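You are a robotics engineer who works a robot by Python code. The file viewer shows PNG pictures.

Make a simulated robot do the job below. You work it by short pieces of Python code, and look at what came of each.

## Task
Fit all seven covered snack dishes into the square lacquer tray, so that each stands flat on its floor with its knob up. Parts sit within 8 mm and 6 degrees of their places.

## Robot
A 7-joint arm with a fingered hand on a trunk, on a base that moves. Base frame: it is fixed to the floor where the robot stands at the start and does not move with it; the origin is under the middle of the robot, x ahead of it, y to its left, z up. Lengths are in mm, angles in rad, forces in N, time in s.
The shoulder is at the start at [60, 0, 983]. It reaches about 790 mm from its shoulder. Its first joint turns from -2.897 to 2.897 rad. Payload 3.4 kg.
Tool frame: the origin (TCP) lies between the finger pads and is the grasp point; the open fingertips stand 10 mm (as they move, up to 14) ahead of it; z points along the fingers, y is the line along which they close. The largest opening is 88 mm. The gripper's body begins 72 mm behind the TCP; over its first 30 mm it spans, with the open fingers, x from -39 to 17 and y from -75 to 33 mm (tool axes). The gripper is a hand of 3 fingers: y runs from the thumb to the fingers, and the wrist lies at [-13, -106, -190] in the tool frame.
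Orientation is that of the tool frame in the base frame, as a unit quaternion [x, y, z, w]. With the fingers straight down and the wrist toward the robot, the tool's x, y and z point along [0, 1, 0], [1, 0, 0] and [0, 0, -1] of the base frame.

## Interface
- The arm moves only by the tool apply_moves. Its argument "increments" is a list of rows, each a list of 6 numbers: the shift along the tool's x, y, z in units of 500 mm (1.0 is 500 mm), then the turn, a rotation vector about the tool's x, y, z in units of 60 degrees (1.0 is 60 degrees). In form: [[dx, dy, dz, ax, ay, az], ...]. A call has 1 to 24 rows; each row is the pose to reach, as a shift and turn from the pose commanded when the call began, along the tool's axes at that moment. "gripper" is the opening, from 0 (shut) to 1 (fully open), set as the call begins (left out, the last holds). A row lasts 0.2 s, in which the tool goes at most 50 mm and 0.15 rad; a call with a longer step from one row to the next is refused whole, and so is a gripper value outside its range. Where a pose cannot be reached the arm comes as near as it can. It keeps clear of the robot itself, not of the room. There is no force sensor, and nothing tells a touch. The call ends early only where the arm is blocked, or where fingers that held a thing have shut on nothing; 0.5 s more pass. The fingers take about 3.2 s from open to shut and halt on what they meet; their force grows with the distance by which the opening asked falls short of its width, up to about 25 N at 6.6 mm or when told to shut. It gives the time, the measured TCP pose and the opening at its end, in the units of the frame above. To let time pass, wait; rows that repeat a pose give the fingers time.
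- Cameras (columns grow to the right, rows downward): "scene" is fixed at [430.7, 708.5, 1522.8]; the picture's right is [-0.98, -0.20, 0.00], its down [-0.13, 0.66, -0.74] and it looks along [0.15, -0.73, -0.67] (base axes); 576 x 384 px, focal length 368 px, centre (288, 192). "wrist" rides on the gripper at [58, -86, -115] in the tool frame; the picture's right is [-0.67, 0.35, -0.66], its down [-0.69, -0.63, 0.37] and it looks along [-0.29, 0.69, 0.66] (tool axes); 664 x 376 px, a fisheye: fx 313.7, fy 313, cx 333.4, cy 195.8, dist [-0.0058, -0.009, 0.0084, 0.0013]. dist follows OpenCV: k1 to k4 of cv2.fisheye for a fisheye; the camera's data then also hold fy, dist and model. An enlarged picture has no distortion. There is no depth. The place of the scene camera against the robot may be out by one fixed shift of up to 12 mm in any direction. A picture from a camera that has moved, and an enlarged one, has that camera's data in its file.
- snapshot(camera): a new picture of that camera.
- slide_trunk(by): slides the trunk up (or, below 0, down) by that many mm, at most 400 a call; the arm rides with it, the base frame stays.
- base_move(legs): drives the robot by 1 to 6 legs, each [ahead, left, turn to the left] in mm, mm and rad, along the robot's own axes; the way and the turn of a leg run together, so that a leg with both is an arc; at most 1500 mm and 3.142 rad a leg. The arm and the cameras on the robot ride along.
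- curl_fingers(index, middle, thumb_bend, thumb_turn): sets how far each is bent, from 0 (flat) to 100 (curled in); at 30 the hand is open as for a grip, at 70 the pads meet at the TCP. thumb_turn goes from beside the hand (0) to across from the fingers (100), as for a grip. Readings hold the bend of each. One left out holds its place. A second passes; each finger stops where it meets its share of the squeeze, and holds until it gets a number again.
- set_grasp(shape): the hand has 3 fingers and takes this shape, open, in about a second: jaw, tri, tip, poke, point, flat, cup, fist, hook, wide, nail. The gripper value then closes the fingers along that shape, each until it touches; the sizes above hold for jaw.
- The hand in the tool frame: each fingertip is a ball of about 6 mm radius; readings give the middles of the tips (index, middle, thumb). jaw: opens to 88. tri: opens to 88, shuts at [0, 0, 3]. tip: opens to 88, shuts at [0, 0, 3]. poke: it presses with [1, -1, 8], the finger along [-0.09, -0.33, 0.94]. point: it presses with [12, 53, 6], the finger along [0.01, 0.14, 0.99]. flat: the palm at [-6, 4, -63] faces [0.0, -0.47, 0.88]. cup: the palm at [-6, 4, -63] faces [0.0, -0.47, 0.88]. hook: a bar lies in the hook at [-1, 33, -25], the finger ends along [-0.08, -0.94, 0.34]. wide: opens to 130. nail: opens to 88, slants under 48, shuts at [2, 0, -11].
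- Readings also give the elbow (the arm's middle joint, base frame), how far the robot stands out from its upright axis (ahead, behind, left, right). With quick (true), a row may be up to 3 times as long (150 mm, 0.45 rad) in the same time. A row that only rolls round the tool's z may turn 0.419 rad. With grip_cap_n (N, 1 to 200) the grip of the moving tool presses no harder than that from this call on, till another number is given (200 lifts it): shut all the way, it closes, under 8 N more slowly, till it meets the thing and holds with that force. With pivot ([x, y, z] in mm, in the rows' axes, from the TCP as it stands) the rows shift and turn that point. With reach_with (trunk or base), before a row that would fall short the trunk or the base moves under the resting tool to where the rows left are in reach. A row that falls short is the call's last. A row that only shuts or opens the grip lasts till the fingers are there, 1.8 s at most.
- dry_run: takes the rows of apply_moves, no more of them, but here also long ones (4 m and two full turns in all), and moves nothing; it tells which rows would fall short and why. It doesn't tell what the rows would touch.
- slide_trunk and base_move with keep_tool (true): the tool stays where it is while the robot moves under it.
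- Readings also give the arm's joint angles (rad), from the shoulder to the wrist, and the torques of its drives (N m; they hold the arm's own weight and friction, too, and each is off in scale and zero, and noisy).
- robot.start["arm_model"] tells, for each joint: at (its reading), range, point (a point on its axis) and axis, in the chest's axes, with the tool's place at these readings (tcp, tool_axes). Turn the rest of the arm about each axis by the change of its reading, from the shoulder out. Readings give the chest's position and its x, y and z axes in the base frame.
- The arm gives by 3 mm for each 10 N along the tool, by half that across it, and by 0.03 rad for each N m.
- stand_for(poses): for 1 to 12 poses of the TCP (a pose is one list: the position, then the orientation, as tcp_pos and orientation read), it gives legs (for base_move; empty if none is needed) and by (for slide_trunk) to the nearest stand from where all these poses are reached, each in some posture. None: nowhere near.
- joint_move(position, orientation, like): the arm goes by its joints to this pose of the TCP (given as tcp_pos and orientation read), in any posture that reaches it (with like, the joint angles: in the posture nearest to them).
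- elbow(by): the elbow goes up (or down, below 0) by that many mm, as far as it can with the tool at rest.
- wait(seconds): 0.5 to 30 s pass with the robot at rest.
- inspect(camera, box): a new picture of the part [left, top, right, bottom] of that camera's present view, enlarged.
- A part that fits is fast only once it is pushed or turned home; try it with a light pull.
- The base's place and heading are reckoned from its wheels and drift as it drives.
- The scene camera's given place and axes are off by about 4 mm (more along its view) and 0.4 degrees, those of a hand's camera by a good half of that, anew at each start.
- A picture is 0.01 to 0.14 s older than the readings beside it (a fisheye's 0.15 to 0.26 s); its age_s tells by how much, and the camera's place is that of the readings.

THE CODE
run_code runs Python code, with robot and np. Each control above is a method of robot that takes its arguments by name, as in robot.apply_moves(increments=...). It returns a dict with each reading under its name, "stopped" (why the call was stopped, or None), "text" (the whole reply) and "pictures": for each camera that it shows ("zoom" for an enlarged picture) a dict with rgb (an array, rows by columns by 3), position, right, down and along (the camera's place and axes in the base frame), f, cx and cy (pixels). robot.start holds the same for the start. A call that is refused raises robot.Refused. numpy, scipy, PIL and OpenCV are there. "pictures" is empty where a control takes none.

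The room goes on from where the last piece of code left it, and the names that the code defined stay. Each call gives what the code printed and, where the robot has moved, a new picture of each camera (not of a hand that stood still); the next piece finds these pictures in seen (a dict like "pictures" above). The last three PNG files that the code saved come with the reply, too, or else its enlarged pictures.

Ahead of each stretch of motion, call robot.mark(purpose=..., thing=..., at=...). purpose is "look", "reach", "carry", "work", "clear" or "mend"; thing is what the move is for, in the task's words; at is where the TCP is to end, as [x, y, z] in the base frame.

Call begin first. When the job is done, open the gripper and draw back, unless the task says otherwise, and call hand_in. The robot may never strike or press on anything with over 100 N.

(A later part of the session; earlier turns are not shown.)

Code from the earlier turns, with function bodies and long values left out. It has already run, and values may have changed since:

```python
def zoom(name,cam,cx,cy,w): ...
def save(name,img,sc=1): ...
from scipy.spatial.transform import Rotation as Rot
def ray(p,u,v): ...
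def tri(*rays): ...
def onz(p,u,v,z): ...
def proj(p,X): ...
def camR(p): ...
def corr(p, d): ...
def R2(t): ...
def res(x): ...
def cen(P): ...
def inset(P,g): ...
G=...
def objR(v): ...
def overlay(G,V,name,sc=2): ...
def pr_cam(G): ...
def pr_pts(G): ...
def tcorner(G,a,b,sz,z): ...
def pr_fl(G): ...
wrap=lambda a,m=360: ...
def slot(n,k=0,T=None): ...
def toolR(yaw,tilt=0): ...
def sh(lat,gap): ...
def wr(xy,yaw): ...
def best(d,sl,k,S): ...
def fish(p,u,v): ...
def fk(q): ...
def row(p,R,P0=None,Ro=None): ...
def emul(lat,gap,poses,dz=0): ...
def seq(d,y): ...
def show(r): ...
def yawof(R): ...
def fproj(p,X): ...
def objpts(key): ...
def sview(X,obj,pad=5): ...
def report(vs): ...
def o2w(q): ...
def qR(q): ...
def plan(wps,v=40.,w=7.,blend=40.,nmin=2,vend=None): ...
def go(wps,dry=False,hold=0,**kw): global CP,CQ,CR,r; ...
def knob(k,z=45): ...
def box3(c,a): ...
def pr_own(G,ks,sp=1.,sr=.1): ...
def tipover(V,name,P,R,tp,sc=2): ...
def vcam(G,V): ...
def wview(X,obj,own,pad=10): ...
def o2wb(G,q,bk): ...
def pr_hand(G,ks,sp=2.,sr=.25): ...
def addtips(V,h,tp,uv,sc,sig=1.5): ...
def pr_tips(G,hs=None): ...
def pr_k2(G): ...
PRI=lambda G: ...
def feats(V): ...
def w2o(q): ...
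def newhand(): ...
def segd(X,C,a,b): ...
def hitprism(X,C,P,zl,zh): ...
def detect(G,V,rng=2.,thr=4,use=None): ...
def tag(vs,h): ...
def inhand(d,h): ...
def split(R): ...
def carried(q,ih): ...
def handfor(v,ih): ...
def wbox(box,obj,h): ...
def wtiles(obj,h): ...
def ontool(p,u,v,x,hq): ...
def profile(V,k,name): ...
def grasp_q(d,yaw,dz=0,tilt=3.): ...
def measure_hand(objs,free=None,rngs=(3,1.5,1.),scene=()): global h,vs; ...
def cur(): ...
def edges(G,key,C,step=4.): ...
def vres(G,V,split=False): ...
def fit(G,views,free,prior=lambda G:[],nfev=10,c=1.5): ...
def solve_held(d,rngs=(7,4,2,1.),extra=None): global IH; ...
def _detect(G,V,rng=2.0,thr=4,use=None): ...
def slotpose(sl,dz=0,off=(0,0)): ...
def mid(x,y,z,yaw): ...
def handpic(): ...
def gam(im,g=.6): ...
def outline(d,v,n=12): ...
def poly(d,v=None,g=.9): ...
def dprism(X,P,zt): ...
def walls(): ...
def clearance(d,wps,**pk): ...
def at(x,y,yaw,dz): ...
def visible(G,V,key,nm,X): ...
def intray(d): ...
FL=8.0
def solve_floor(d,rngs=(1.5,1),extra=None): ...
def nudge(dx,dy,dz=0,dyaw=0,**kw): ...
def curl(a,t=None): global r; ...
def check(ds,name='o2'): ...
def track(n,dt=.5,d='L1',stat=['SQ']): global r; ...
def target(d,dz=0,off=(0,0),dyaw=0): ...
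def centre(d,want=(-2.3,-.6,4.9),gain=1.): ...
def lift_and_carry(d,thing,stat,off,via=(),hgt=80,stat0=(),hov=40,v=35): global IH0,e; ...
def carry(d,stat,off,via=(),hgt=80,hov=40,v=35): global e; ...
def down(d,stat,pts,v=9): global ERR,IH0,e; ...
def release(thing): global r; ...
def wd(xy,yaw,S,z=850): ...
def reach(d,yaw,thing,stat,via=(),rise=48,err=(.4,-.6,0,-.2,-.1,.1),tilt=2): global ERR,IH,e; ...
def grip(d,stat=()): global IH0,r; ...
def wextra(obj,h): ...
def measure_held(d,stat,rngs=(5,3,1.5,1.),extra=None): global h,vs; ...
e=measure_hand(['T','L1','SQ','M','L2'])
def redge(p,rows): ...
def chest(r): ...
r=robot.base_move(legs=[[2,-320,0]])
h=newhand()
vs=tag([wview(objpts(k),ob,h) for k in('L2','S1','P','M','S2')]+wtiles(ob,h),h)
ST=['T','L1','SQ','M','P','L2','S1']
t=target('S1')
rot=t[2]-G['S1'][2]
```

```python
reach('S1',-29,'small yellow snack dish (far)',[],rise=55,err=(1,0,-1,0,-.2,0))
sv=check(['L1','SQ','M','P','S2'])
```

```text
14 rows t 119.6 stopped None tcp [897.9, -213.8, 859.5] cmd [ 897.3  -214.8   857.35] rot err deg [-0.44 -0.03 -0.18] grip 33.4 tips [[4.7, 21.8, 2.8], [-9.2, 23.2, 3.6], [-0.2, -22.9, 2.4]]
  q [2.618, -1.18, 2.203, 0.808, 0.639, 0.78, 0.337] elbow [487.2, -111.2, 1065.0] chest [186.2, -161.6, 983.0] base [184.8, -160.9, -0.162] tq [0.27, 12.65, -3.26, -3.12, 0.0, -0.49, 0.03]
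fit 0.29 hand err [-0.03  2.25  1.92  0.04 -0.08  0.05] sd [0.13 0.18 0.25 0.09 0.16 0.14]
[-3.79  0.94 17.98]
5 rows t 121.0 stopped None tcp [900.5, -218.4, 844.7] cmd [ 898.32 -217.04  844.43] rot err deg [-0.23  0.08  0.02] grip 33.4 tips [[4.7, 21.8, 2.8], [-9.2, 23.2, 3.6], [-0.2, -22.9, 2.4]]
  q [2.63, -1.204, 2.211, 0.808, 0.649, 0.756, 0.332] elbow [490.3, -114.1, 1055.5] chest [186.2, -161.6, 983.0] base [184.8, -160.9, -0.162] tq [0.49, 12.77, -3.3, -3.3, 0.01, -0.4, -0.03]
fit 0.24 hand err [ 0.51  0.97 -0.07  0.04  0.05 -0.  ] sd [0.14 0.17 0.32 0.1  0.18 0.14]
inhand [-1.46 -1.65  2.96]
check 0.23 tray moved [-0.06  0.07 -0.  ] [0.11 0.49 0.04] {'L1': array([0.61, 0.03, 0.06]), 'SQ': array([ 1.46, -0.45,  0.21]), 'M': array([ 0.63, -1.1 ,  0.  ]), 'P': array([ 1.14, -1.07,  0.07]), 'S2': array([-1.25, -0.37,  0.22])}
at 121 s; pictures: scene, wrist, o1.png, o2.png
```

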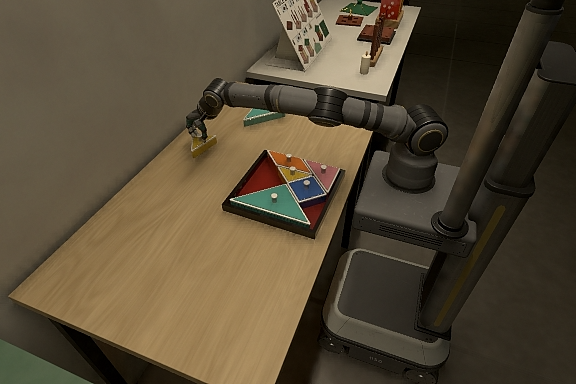

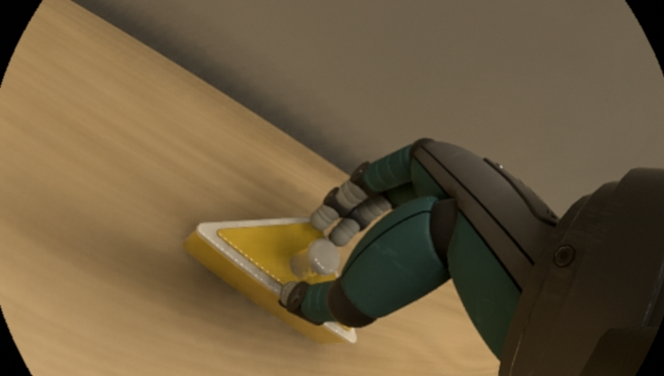

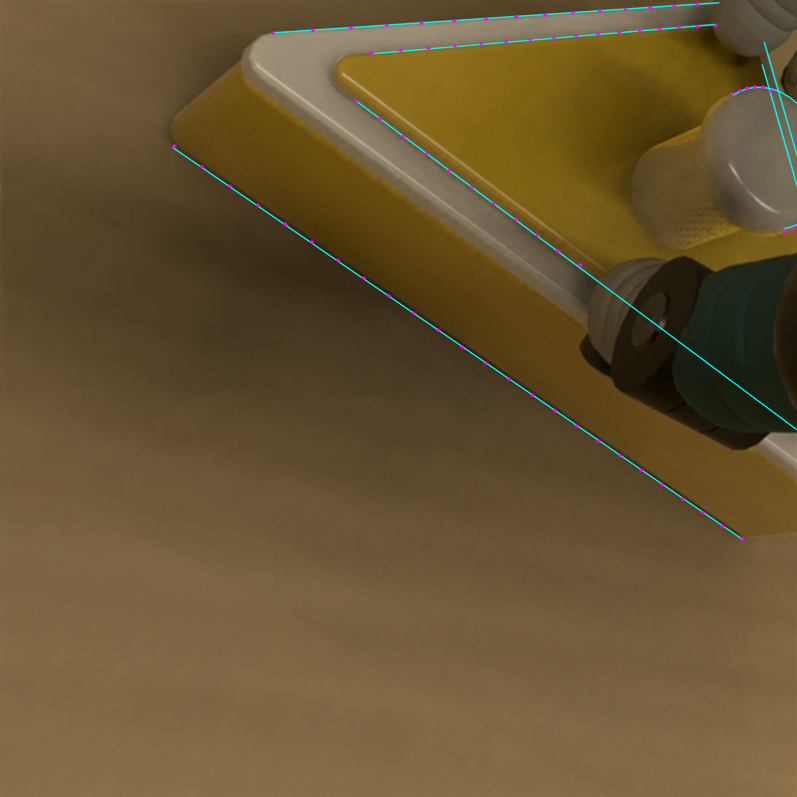

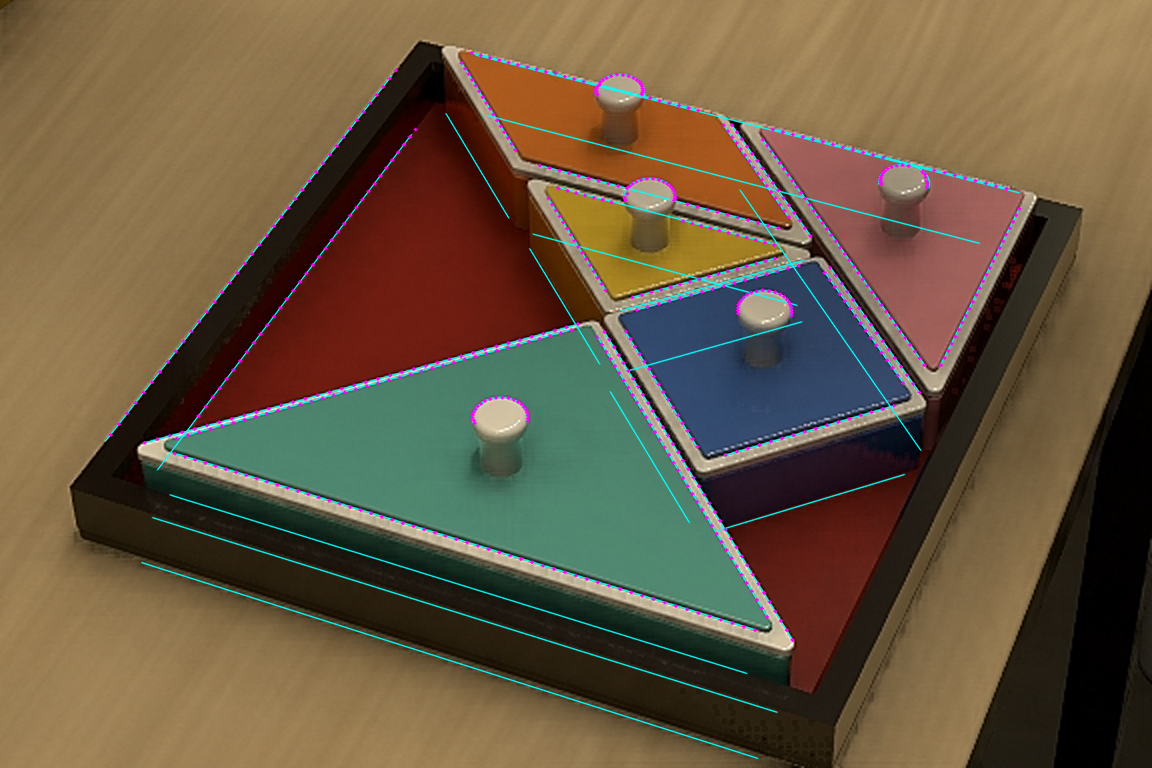

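```python
centre('S1',(-2.1,-.6,5.2))
e=measure_hand(['S1'],rngs=(4,2,1)); IH=inhand('S1',h); print(IH[0]); ERR=e.copy()
assert 3.6<IH[0][2]<6.8
grip('S1',[])
```

```text
3 rows t 121.7 stopped None tcp [898.5, -215.8, 847.3] cmd [ 897.65 -215.94  846.63] rot err deg [-0.27 -0.08  0.02] grip 33.4 tips [[4.7, 21.8, 2.8], [-9.2, 23.2, 3.6], [-0.2, -22.9, 2.4]]
  q [2.623, -1.199, 2.21, 0.815, 0.649, 0.756, 0.332] elbow [488.6, -112.3, 1061.5] chest [186.1, -161.5, 983.0] base [184.8, -160.9, -0.162] tq [-0.3, 13.54, -3.62, -2.78, -0.04, -0.46, -0.03]
fit 0.25 hand err [ 1.28 -0.04 -1.9   0.01  0.04  0.01] sd [0.14 0.17 0.3  0.1  0.18 0.14]
[-1.58 -1.69  3.33]
Traceback (most recent call last):
  File "code66", line 4, in <module>
    assert 3.6<IH[0][2]<6.8
           ^^^^^^^^^^^^^^^^
AssertionError
at 122 s; pictures: scene, wrist, 689_zoom.png, 690_zoom.png, 691_zoom.png
```

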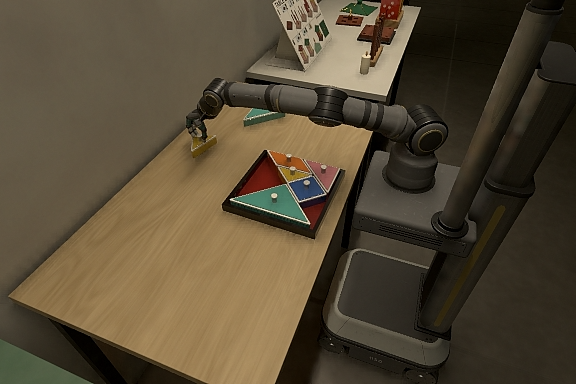

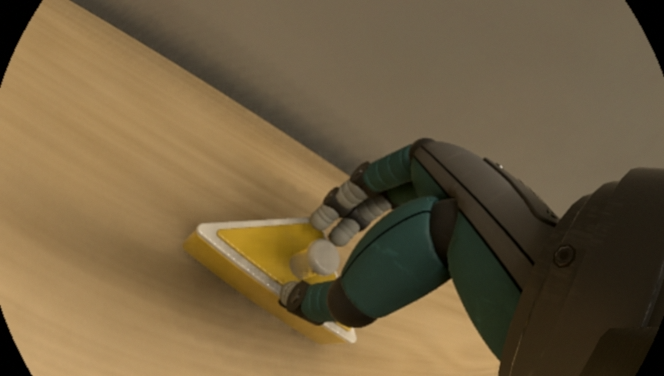

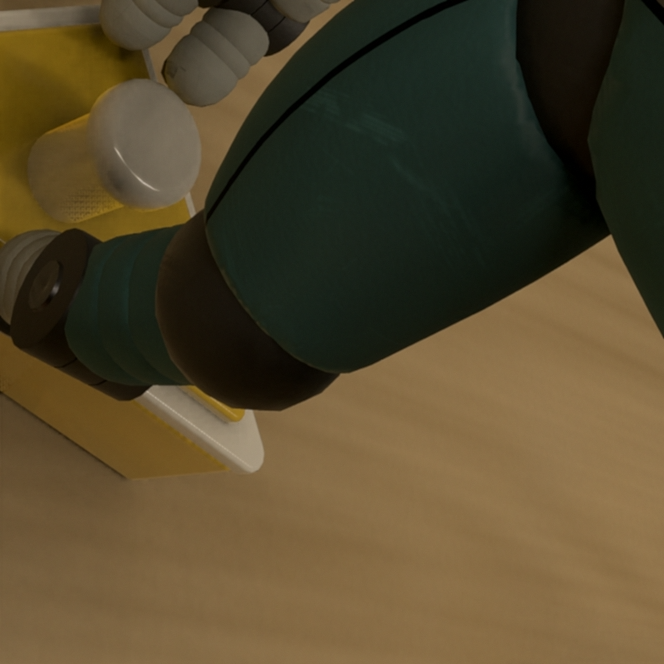

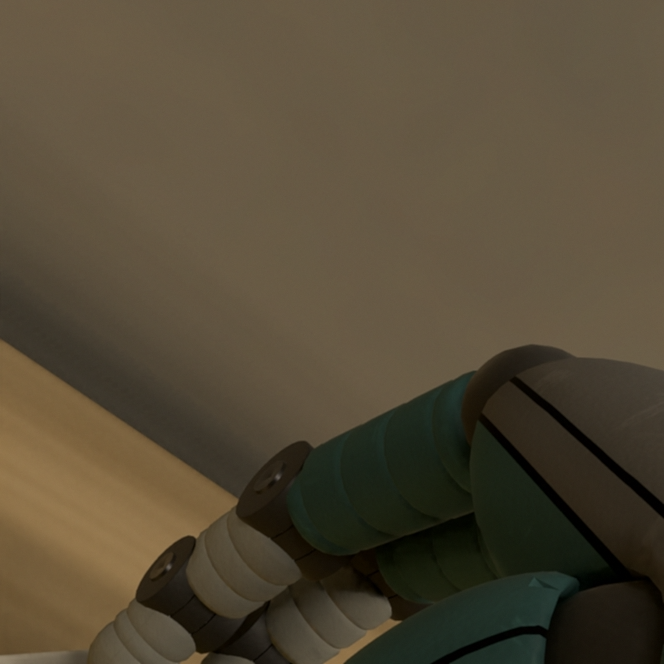

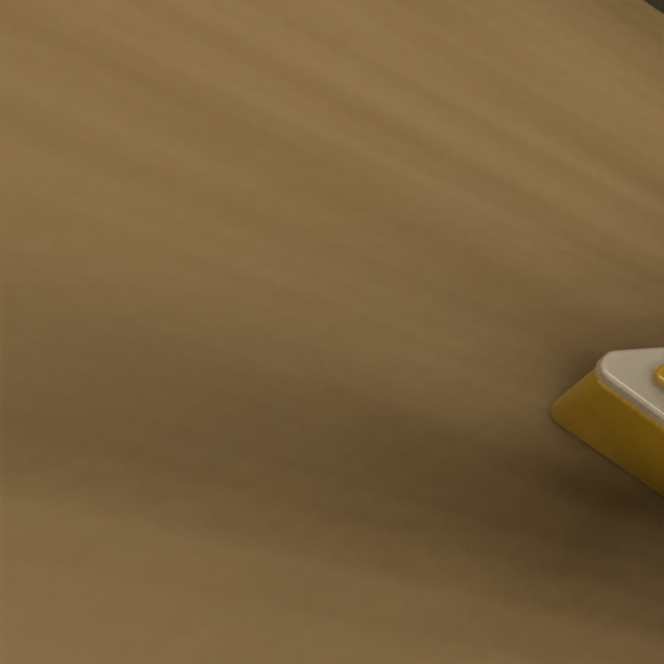

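```python
centre('S1',(-2.1,-.9,5.2))
e=measure_hand(['S1'],rngs=(4,2,1)); IH=inhand('S1',h); print(IH[0]); ERR=e.copy()
assert 3.6<IH[0][2]<6.8
grip('S1',[])
```

```text
2 rows t 122.3 stopped None tcp [899.2, -215.6, 848.6] cmd [ 897.16 -215.08  848.47] rot err deg [-0.17 -0.02  0.02] grip 33.4 tips [[4.7, 21.8, 2.8], [-9.2, 23.2, 3.6], [-0.2, -22.9, 2.4]]
  q [2.623, -1.199, 2.208, 0.81, 0.649, 0.761, 0.333] elbow [488.6, -112.3, 1061.5] chest [186.2, -161.5, 983.0] base [184.8, -160.9, -0.162] tq [0.26, 13.52, -3.65, -3.32, -0.06, -0.33, 0.03]
fit 0.22 hand err [ 1.3   0.43 -1.97  0.03  0.05 -0.01] sd [0.14 0.17 0.31 0.1  0.18 0.14]
[-2.52 -0.7   5.14]
t 124.6 stopped None tcp [898.2, -216.1, 849.7] cmd [ 897.16 -215.08  848.47] rot err deg [-0.17 -0.02  0.02] grip 5.2 tips [[5.1, 8.3, 2.6], [-8.9, 10.0, 2.8], [-1.2, -10.8, 1.9]]
  q [2.625, -1.196, 2.206, 0.812, 0.649, 0.763, 0.332] elbow [485.6, -110.0, 1061.8] chest [186.3, -161.5, 983.0] base [184.8, -160.9, -0.162] tq [-0.23, 14.04, -3.64, -3.09, -0.04, -0.6, -0.03]
  bend [69.0, 67.0, 66.0, 100.0]
126.1 [69.0, 67.0, 66.0, 100.0] [[5.1, 8.3, 2.6], [-8.9, 10.0, 2.8], [-1.2, -10.8, 1.9]] [ 900.46 -214.64  -19.68    2.21    0.65    0.93] [-3.21 -0.08  3.54]
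126.6 [69.0, 67.0, 66.0, 100.0] [[5.1, 8.3, 2.6], [-8.9, 10.0, 2.8], [-1.2, -10.8, 1.9]] [ 900.47 -214.64  -19.63    2.22    0.72    0.96] [-3.23 -0.07  3.53]
at 127 s; pictures: scene, wrist, o2.png, o1.png
```

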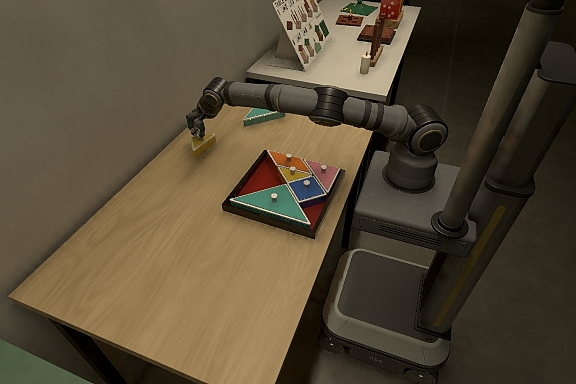

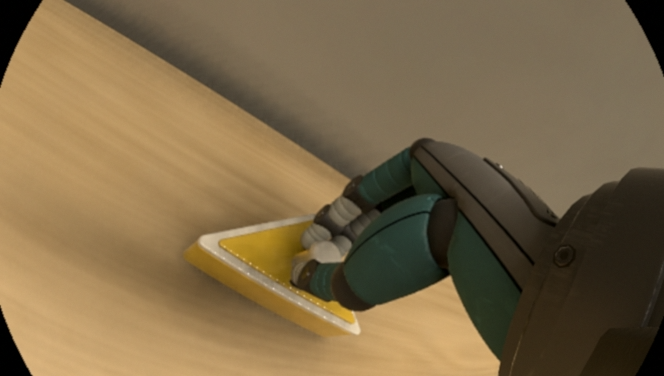

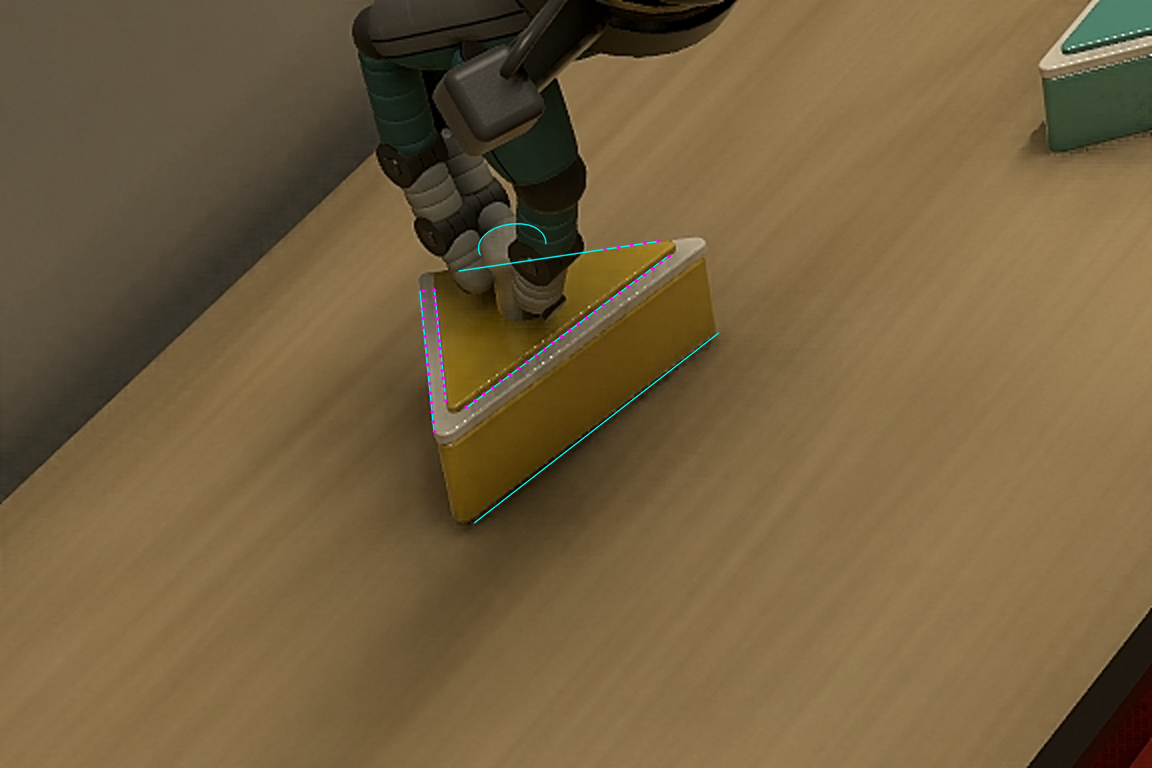

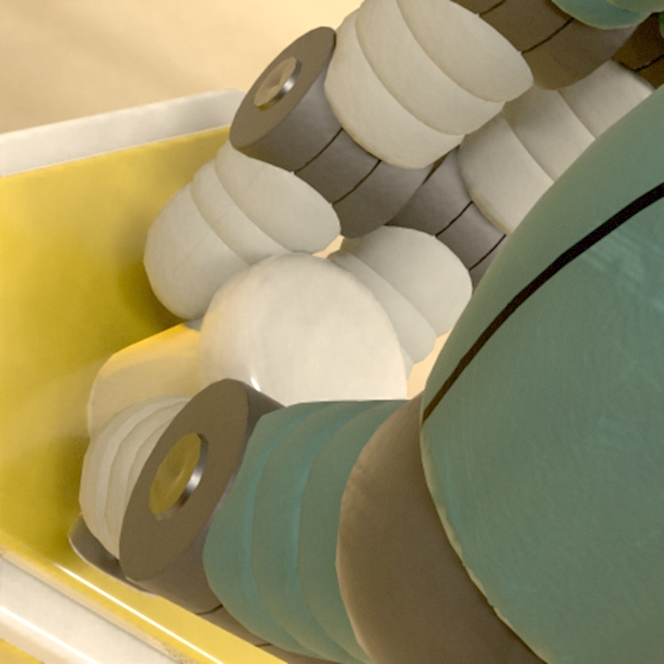

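```python
ERR=np.array([-1,.8,.5,0,-.3,0]); ST=['T','L1','SQ','M','P','S2']; IH0=IH[0].copy()
t=slot('Sa'); robot.mark(purpose='carry',thing='small yellow snack dish (far)',at=[float(t[0]),float(t[1]),853.])
p=G['S1'].copy(); wps=[at(p[0]-4,p[1]+2,p[2],45),at(750,-125,p[2]+3,82),handfor(target('S1',74,(-1.5,0)),IH),handfor(target('S1',40,(-1.5,0)),IH)]; pk=dict(v=38,blend=30)
if clearance('S1',wps,**pk)>5:
    go(wps,**pk); print(r['bend'])
    if not r['stopped']: e=measure_held('S1',ST,rngs=(6,3,1.5,1)); print(intray('S1')); report(vs[:6])
overlay(G,vs[5],'o2'); overlay(G,vs[1],'o1',1.2)
```

```text
L2:46 L2:47 L2:56 L2:79 P:80 P:69 T:57 P:50 P:43 kP:33 kS2:20 kS2:20 kSQ:20 kSQ:20 kSQ:22 M:17 M:8
17 rows t 131.8 stopped None tcp [497.3, 24.2, 891.7] cmd [493.97  23.77 892.36] rot err deg [-0.37  0.05 -0.12] grip 5.0 tips [[5.1, 8.3, 2.6], [-8.9, 10.0, 2.8], [-1.2, -10.8, 1.9]]
  q [0.253, -0.504, 1.288, 2.372, -0.278, 0.703, 1.454] elbow [147.9, -91.5, 1219.5] chest [182.2, -161.1, 984.2] base [184.8, -160.9, -0.162] tq [0.41, 1.53, -2.22, -4.04, -0.4, -0.15, 0.06]
[69.0, 67.0, 66.0, 100.0]
fit 0.38 S1 [497.6   23.46 -10.21  43.21   1.23  -1.24] pred [494.8   23.61 -11.55  48.     0.     0.  ] sd [0.07 0.17 0.1  0.21 0.25 0.33] 
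 hand err [ 0.84  1.56 -2.13  0.07 -0.13 -0.08] sd [0.07 0.06 0.1  0.02 0.03 0.02] inhand [-3.75  1.02  5.74] corner z [43.9  44.34 41.46]
[ 1.27  0.41  1.35 35.4   1.23 -1.24]
wrist S1.rt0:-0.08(7) T.to3:-0.16(9) T.tf3:-0.03(5) L1.lt0:0.15(23) L1.lb1:-0.03(52) L1.kn:-0.16(22)
wrist S1.lt0:0.05(15) S1.rt0:-0.01(13) S1.lb1:-0.02(21) L1.lb1:-0.01(4)
wrist S1.lt0:0.12(5) S1.lb1:0.01(14) SQ.lt3:-0.01(4) SQ.rt3:-0.07(7) M.lt0:-0.02(14) M.lb1:0.40(17) M.lb2:0.20(24) M.kn:0.35(22)
wrist S1.rt0:-0.08(4) T.to3:-0.09(26) T.tf3:0.00(18) L1.lt0:0.10(31) L1.lb1:0.03(3) L1.kn:-0.16(22)
wrist L1.lb1:-0.06(11)
scene S1.lb0:-0.01(16) S1.lb1:0.00(13) S1.lt2:-0.02(3) S1.rt2:0.07(4) S1.kn:0.22(6) L1.lt0:-0.04(13) L1.rt0:-0.02(12) L1.lb1:-0.08(29) L1.lt2:0.02(37) L1.rt2:-0.06(37) L1.kn:0.02(22) SQ.lt0:-0.05(8) SQ.rt0:0.15(8) SQ.lb1:0.13(16) SQ.lt3:0.08(8) SQ.rt3:0.03(5) M.lb2:-0.02(15) S2.lb0:0.03(9) S2.lt1:-0.02(6) S2.lb2:0.01(12)
at 132 s; pictures: scene, wrist, o2.png, o1.png
```

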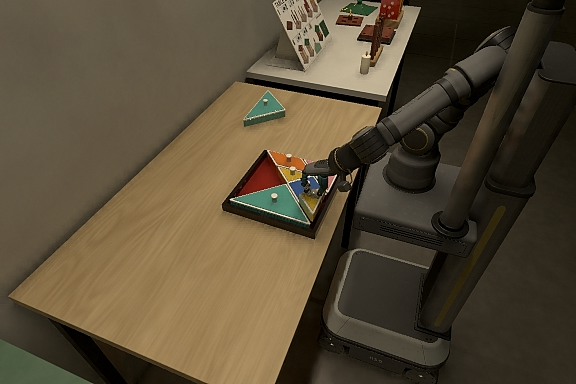

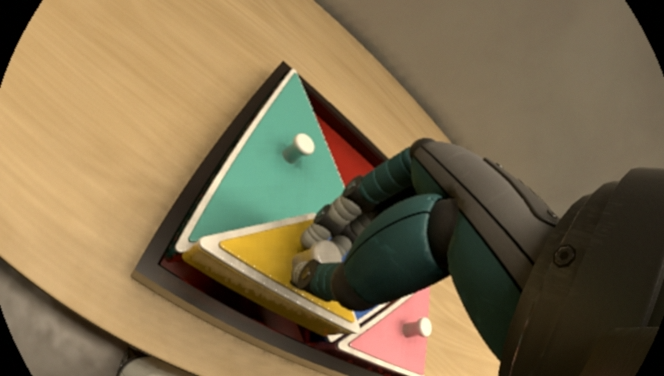

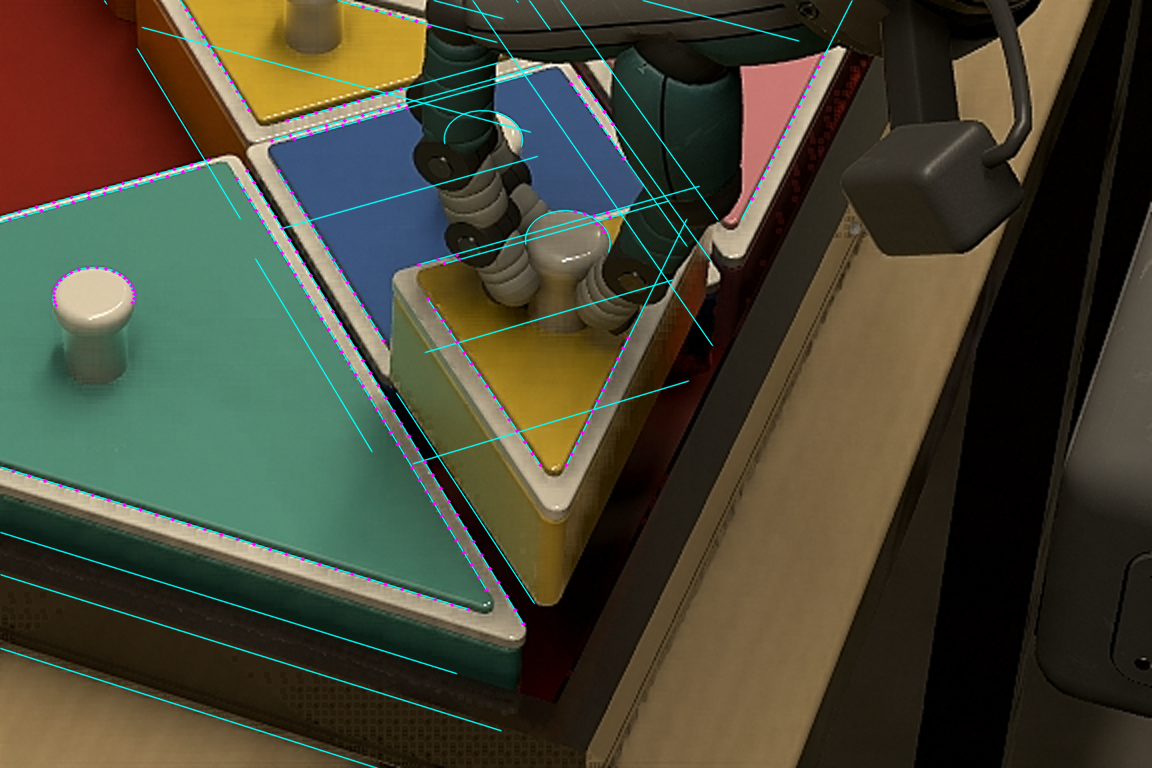

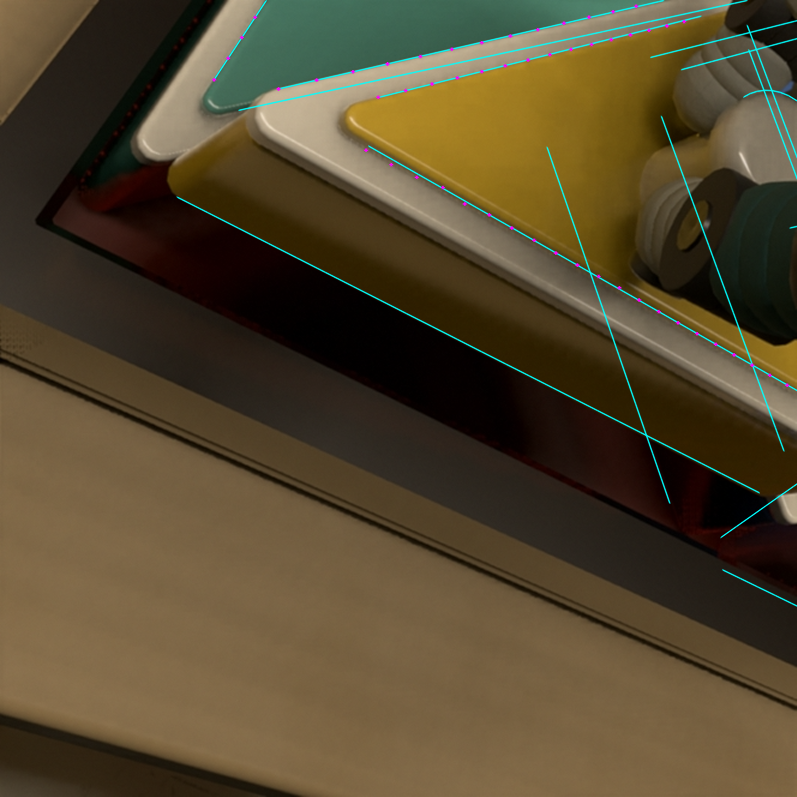

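```python
o=down('S1',ST,[(33.5,(-.7,-.6)),(20.5,(0,-.6))],v=6)
if abs(o[:2]-[.5,-.6]).max()<2.3 and abs(o[4:]).max()<1.6 and abs(o[3]-20.5)<3.5:
    o=down('S1',ST,[(16,(1.,-.6)),(.3,(1.,-.6))],v=7)
overlay(G,vs[5],'o2')
```

```text
SQ:3 L1:3 M:4 SQ:3 SQ:3 T:3
6 rows t 134.0 stopped None tcp [495.0, 23.2, 876.1] cmd [492.74  23.15 877.56] rot err deg [-0.44  0.12  0.29] grip 5.0 tips [[5.1, 8.3, 2.6], [-8.9, 10.0, 2.8], [-1.2, -10.8, 1.9]]
  q [0.326, -0.466, 1.384, 2.367, -0.319, 0.716, 1.517] elbow [164.3, -89.5, 1219.1] chest [182.2, -161.1, 983.7] base [184.8, -160.9, -0.162] tq [0.21, 0.88, -2.08, -3.32, -0.26, -0.09, 0.05]
fit 0.41 S1 [495.07  22.73 -11.39  29.91  -0.17   0.72] pred [496.15  22.72 -11.55  28.5   -0.     0.  ] sd [0.09 0.18 0.13 0.22 0.36 0.64] 
 hand err [-0.07  1.28 -1.29  0.35 -0.08 -0.04] sd [0.05 0.05 0.09 0.02 0.03 0.02] inhand [-3.57  0.77  5.15] corner z [29.46 29.83 30.45]
offset [-1.06 -0.81  0.16 22.1  -0.17  0.72]
T:2 T:1 T:2 T:2 T:2 T:2
6 rows t 135.7 stopped None tcp [496.1, 21.5, 855.9] cmd [494.75  22.92 855.96] rot err deg [-0.41  0.14 -0.04] grip 5.0 tips [[5.1, 8.3, 2.6], [-8.9, 10.0, 2.8], [-1.2, -10.8, 1.9]]
  q [0.429, -0.403, 1.524, 2.389, -0.454, 0.679, 1.686] elbow [180.9, -86.3, 1223.0] chest [184.4, -161.6, 983.2] base [184.8, -160.9, -0.162] tq [0.47, 2.02, -1.85, -3.72, -0.38, 0.02, 0.05]
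fit 0.3 S1 [495.66  21.3  -11.82   8.59  -0.01  -0.38] pred [497.13  22.52 -11.55   8.3   -0.     0.  ] sd [0.09 0.18 0.12 0.22 0.37 0.53] 
 hand err [-1.79  0.4  -0.27  0.03 -0.3   0.14] sd [0.06 0.05 0.1  0.02 0.03 0.02] inhand [-3.75  1.13  5.93] corner z [8.84 8.53 8.39]
offset [-0.19 -2.1  -0.27  0.78 -0.01 -0.38]
at 136 s; pictures: scene, wrist, o2.png
```

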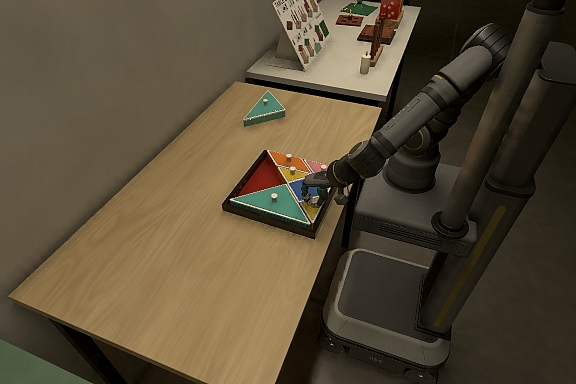

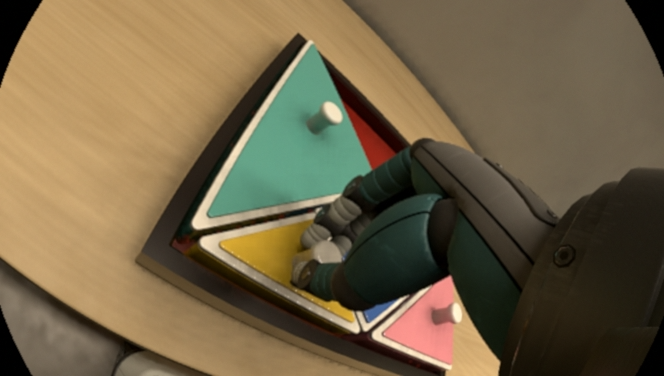

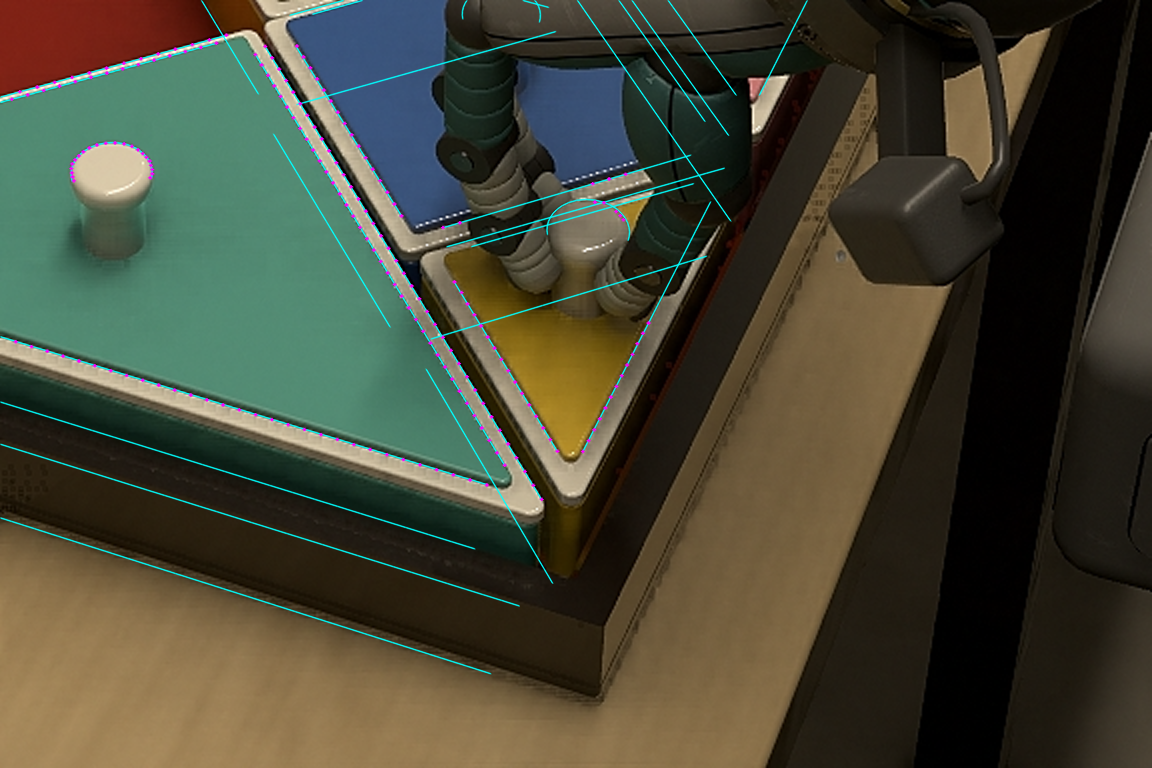

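```python
ERR=e.copy(); release('small yellow snack dish (far)')
G['S1'][3:]=[FL,0,0]
G['_t']=np.array([650,-130,0,0,0,0.]); KOFF=np.array([-2.3,-.6,4.9])
reach('L2',2,'large green snack dish (right)',[],via=[grasp_q('_t',-12,65,2)],rise=55,err=(-.5,-1,2,0,-.2,0))
sv=check(['L1','SQ','M','P','S2','S1'])
```

```text
t 136.8 stopped None tcp [496.2, 21.6, 856.2] cmd [494.75  22.92 855.96] rot err deg [-0.41  0.14 -0.04] grip 31.4 tips [[4.8, 22.0, 3.3], [-9.4, 22.7, 3.2], [-3.2, -23.1, 3.2]]
  q [0.429, -0.403, 1.522, 2.389, -0.454, 0.679, 1.686] elbow [180.9, -86.3, 1223.0] chest [184.4, -161.6, 983.2] base [184.8, -160.9, -0.162] tq [0.08, 1.68, -1.97, -3.17, -0.25, 0.07, 0.01]
  bend [55.0, 55.0, 56.0, 100.0]
20 rows t 142.2 stopped None tcp [743.8, -472.0, 857.0] cmd [ 742.67 -470.71  854.95] rot err deg [-0.24  0.05  0.01] grip 33.6 tips [[4.8, 22.0, 3.3], [-8.4, 21.9, 3.6], [0.0, -22.8, 3.5]]
  q [0.768, 0.803, 0.401, 1.248, 0.274, 0.632, -0.935] elbow [382.1, -330.5, 1138.2] chest [185.6, -161.4, 983.5] base [184.8, -160.9, -0.162] tq [0.3, -12.31, 2.17, -4.07, 0.3, -0.29, -0.01]
fit 0.29 hand err [ 1.2  -1.68  2.48  0.02 -0.07 -0.  ] sd [0.06 0.06 0.1  0.03 0.05 0.11]
[-1.6  -2.67 16.01]
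5 rows t 143.5 stopped None tcp [741.9, -471.7, 846.5] cmd [ 740.98 -470.03  844.47] rot err deg [-0.43 -0.12 -0.21] grip 33.6 tips [[4.8, 22.0, 3.3], [-8.4, 21.9, 3.6], [0.0, -22.8, 3.5]]
  q [0.778, 0.812, 0.408, 1.278, 0.278, 0.595, -0.956] elbow [378.8, -330.0, 1139.3] chest [185.6, -161.4, 983.5] base [184.8, -160.9, -0.162] tq [-0.3, -12.35, 1.84, -3.99, 0.17, -0.25, -0.03]
fit 0.29 hand err [ 0.2  -0.91  1.62  0.06 -0.01 -0.08] sd [0.05 0.06 0.11 0.03 0.05 0.11]
inhand [-3.11  0.36  4.77]
check 0.23 tray moved [-0.06  0.07 -0.  ] [0.11 0.49 0.04] {'L1': array([0.61, 0.03, 0.06]), 'SQ': array([ 1.45, -0.44,  0.2 ]), 'M': array([ 0.61, -1.09,  0.  ]), 'P': array([ 1.13, -1.07,  0.08]), 'S2': array([-1.26, -0.38,  0.23]), 'S1': array([ 0.15, -1.62,  0.93])}
at 143 s; pictures: scene, wrist, o1.png, o2.png
```

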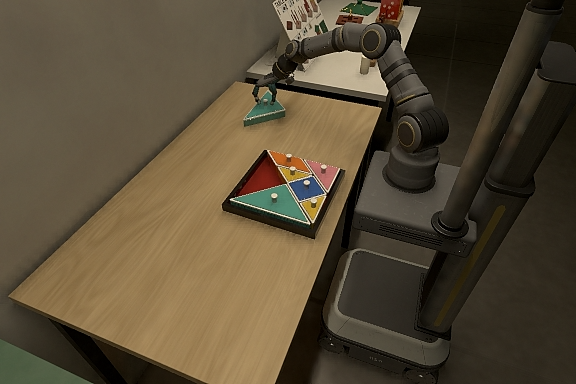

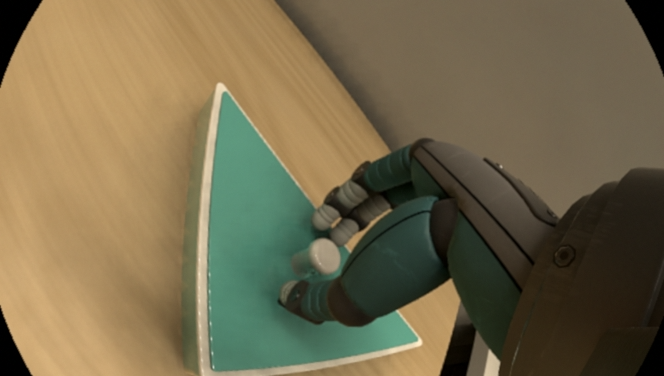

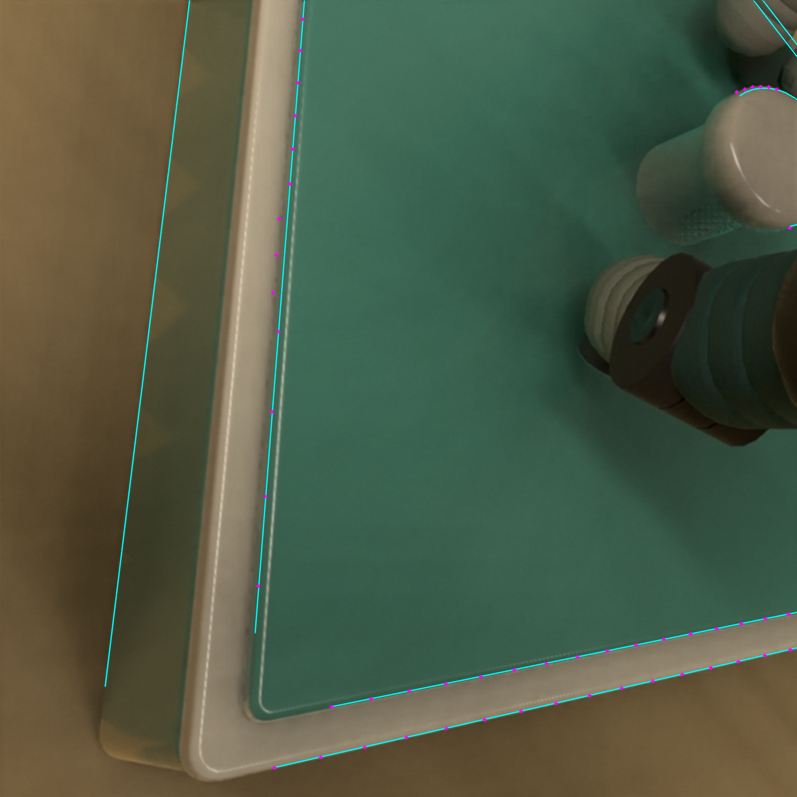

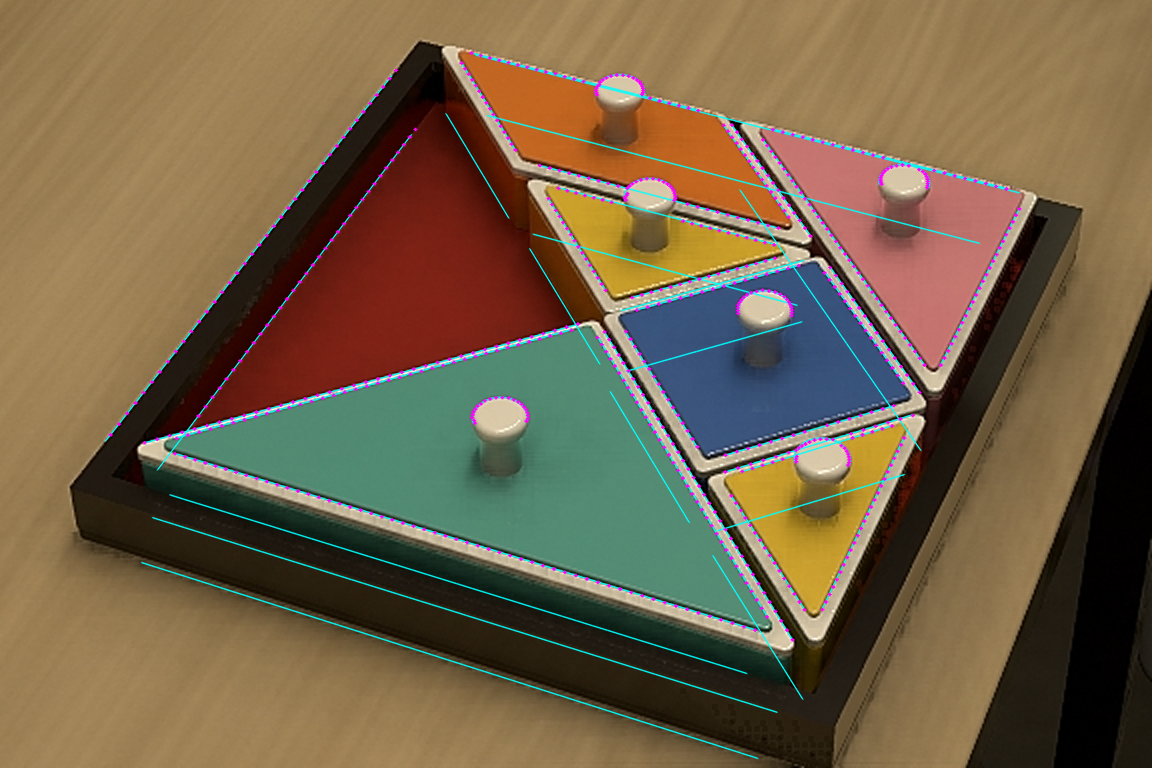

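```python
grip('L2',[])
```

```text
t 144.9 stopped None tcp [742.3, -471.3, 846.1] cmd [ 740.98 -470.03  844.47] rot err deg [-0.52 -0.04 -0.05] grip 4.2 tips [[5.6, 8.2, 2.4], [-10.2, 9.4, 2.9], [0.7, -9.5, 2.4]]
  q [0.777, 0.812, 0.408, 1.278, 0.276, 0.592, -0.956] elbow [378.8, -330.0, 1139.3] chest [185.5, -161.4, 983.5] base [184.8, -160.9, -0.162] tq [-0.27, -11.88, 1.97, -4.94, 0.27, -0.46, 0.05]
  bend [68.0, 67.0, 67.0, 100.0]
146.4 [69.0, 68.0, 66.0, 100.0] [[5.6, 8.2, 2.4], [-10.2, 9.4, 2.9], [-0.6, -9.8, 2.4]] [ 746.6  -471.2   171.2     0.27    0.08   -0.1 ] [-3.68  0.34  3.73]
146.9 [69.0, 68.0, 66.0, 100.0] [[5.6, 8.2, 2.4], [-10.2, 9.4, 2.9], [-0.6, -9.8, 2.4]] [ 746.6  -471.19  171.2     0.28    0.08   -0.1 ] [-3.67  0.34  3.73]
at 147 s; pictures: scene, wrist, o2.png, o1.png
```

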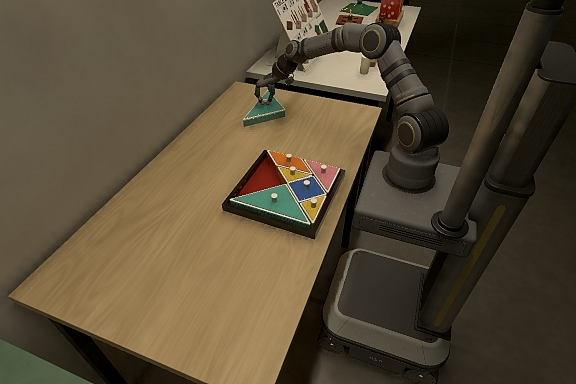

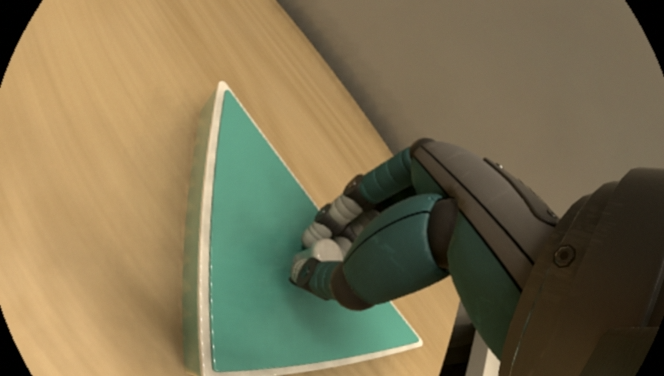

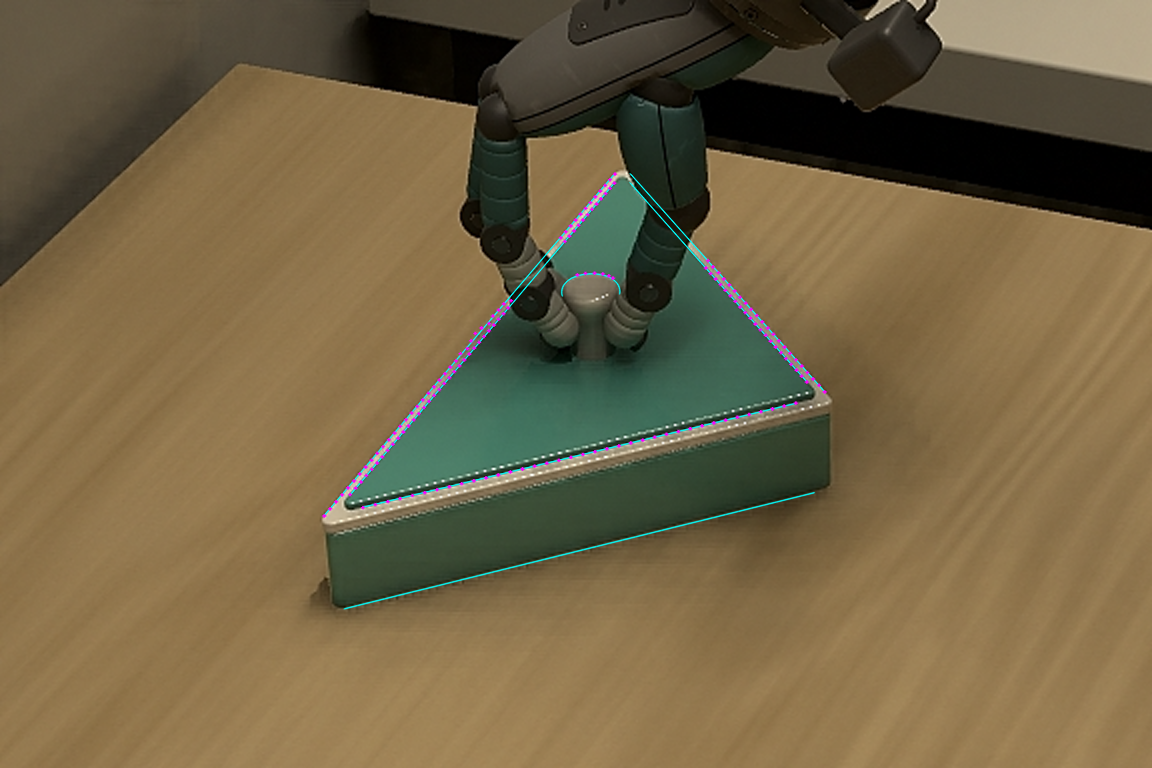

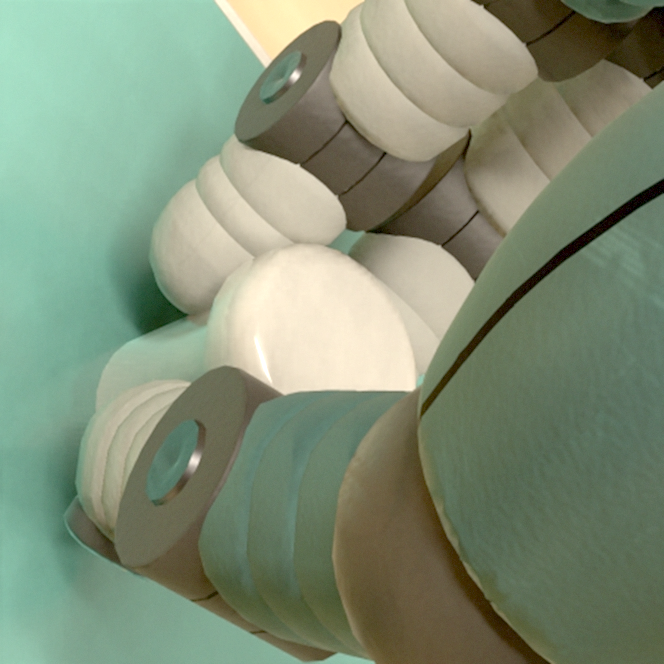

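```python
IH0=IH[0].copy(); ih_=IH; t=slot('La'); robot.mark(purpose='carry',thing='large green snack dish (right)',at=[float(t[0]),float(t[1]),853.])
go([cur()+[0,0,10,0,0,0]],v=6); ERR[2]=0
measure_held('L2',[]); print(IH[0]-ih_[0],np.degrees(Rot.from_matrix(IH[1]@ih_[1].T).as_rotvec()))
track(2,.6,'L2',[]); overlay(G,vs[5],'o2')
```

```text
5 rows t 148.2 stopped None tcp [742.9, -472.1, 856.7] cmd [ 740.98 -470.03  854.47] rot err deg [-0.52 -0.04 -0.05] grip 4.5 tips [[3.4, 9.4, 2.9], [-10.2, 9.4, 2.9], [-0.6, -9.8, 2.4]]
  q [0.775, 0.794, 0.405, 1.271, 0.276, 0.614, -0.944] elbow [378.1, -332.6, 1141.9] chest [185.8, -161.5, 983.5] base [184.8, -160.9, -0.162] tq [0.0, -13.92, 2.47, -5.67, 0.43, -0.33, 0.07]
fit 0.22 L2 [ 746.4  -471.2   173.08   10.34    2.15    0.57] pred [ 745.97 -471.83  171.14    9.42    0.43   -0.16] sd [0.2  0.71 0.05 0.4  0.05 0.09] 
 hand err [ 0.97 -0.97  0.65  0.08 -0.58  0.07] sd [0.21 0.7  0.4  0.06 0.07 0.17] inhand [-2.94  0.05  3.49] corner z [11.5   5.57 14.03]
[ 0.73 -0.3  -0.25] [ 0.45  2.38 -1.86]
148.8 [68.0, 67.0, 66.0, 100.0] [[3.4, 9.4, 2.9], [-10.2, 9.4, 2.9], [-0.6, -9.8, 2.4]] 4.5 [ 746.45 -471.38  173.11   10.54    2.25    0.54] [-2.97  0.04  3.51]
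149.4 [68.0, 67.0, 66.0, 100.0] [[3.4, 9.4, 2.9], [-10.2, 9.4, 2.9], [-0.6, -9.8, 2.4]] 4.5 [ 746.44 -471.34  173.11   10.49    2.28    0.55] [-2.94  0.03  3.48]
at 149 s; pictures: scene, wrist, o1.png, o2.png
```

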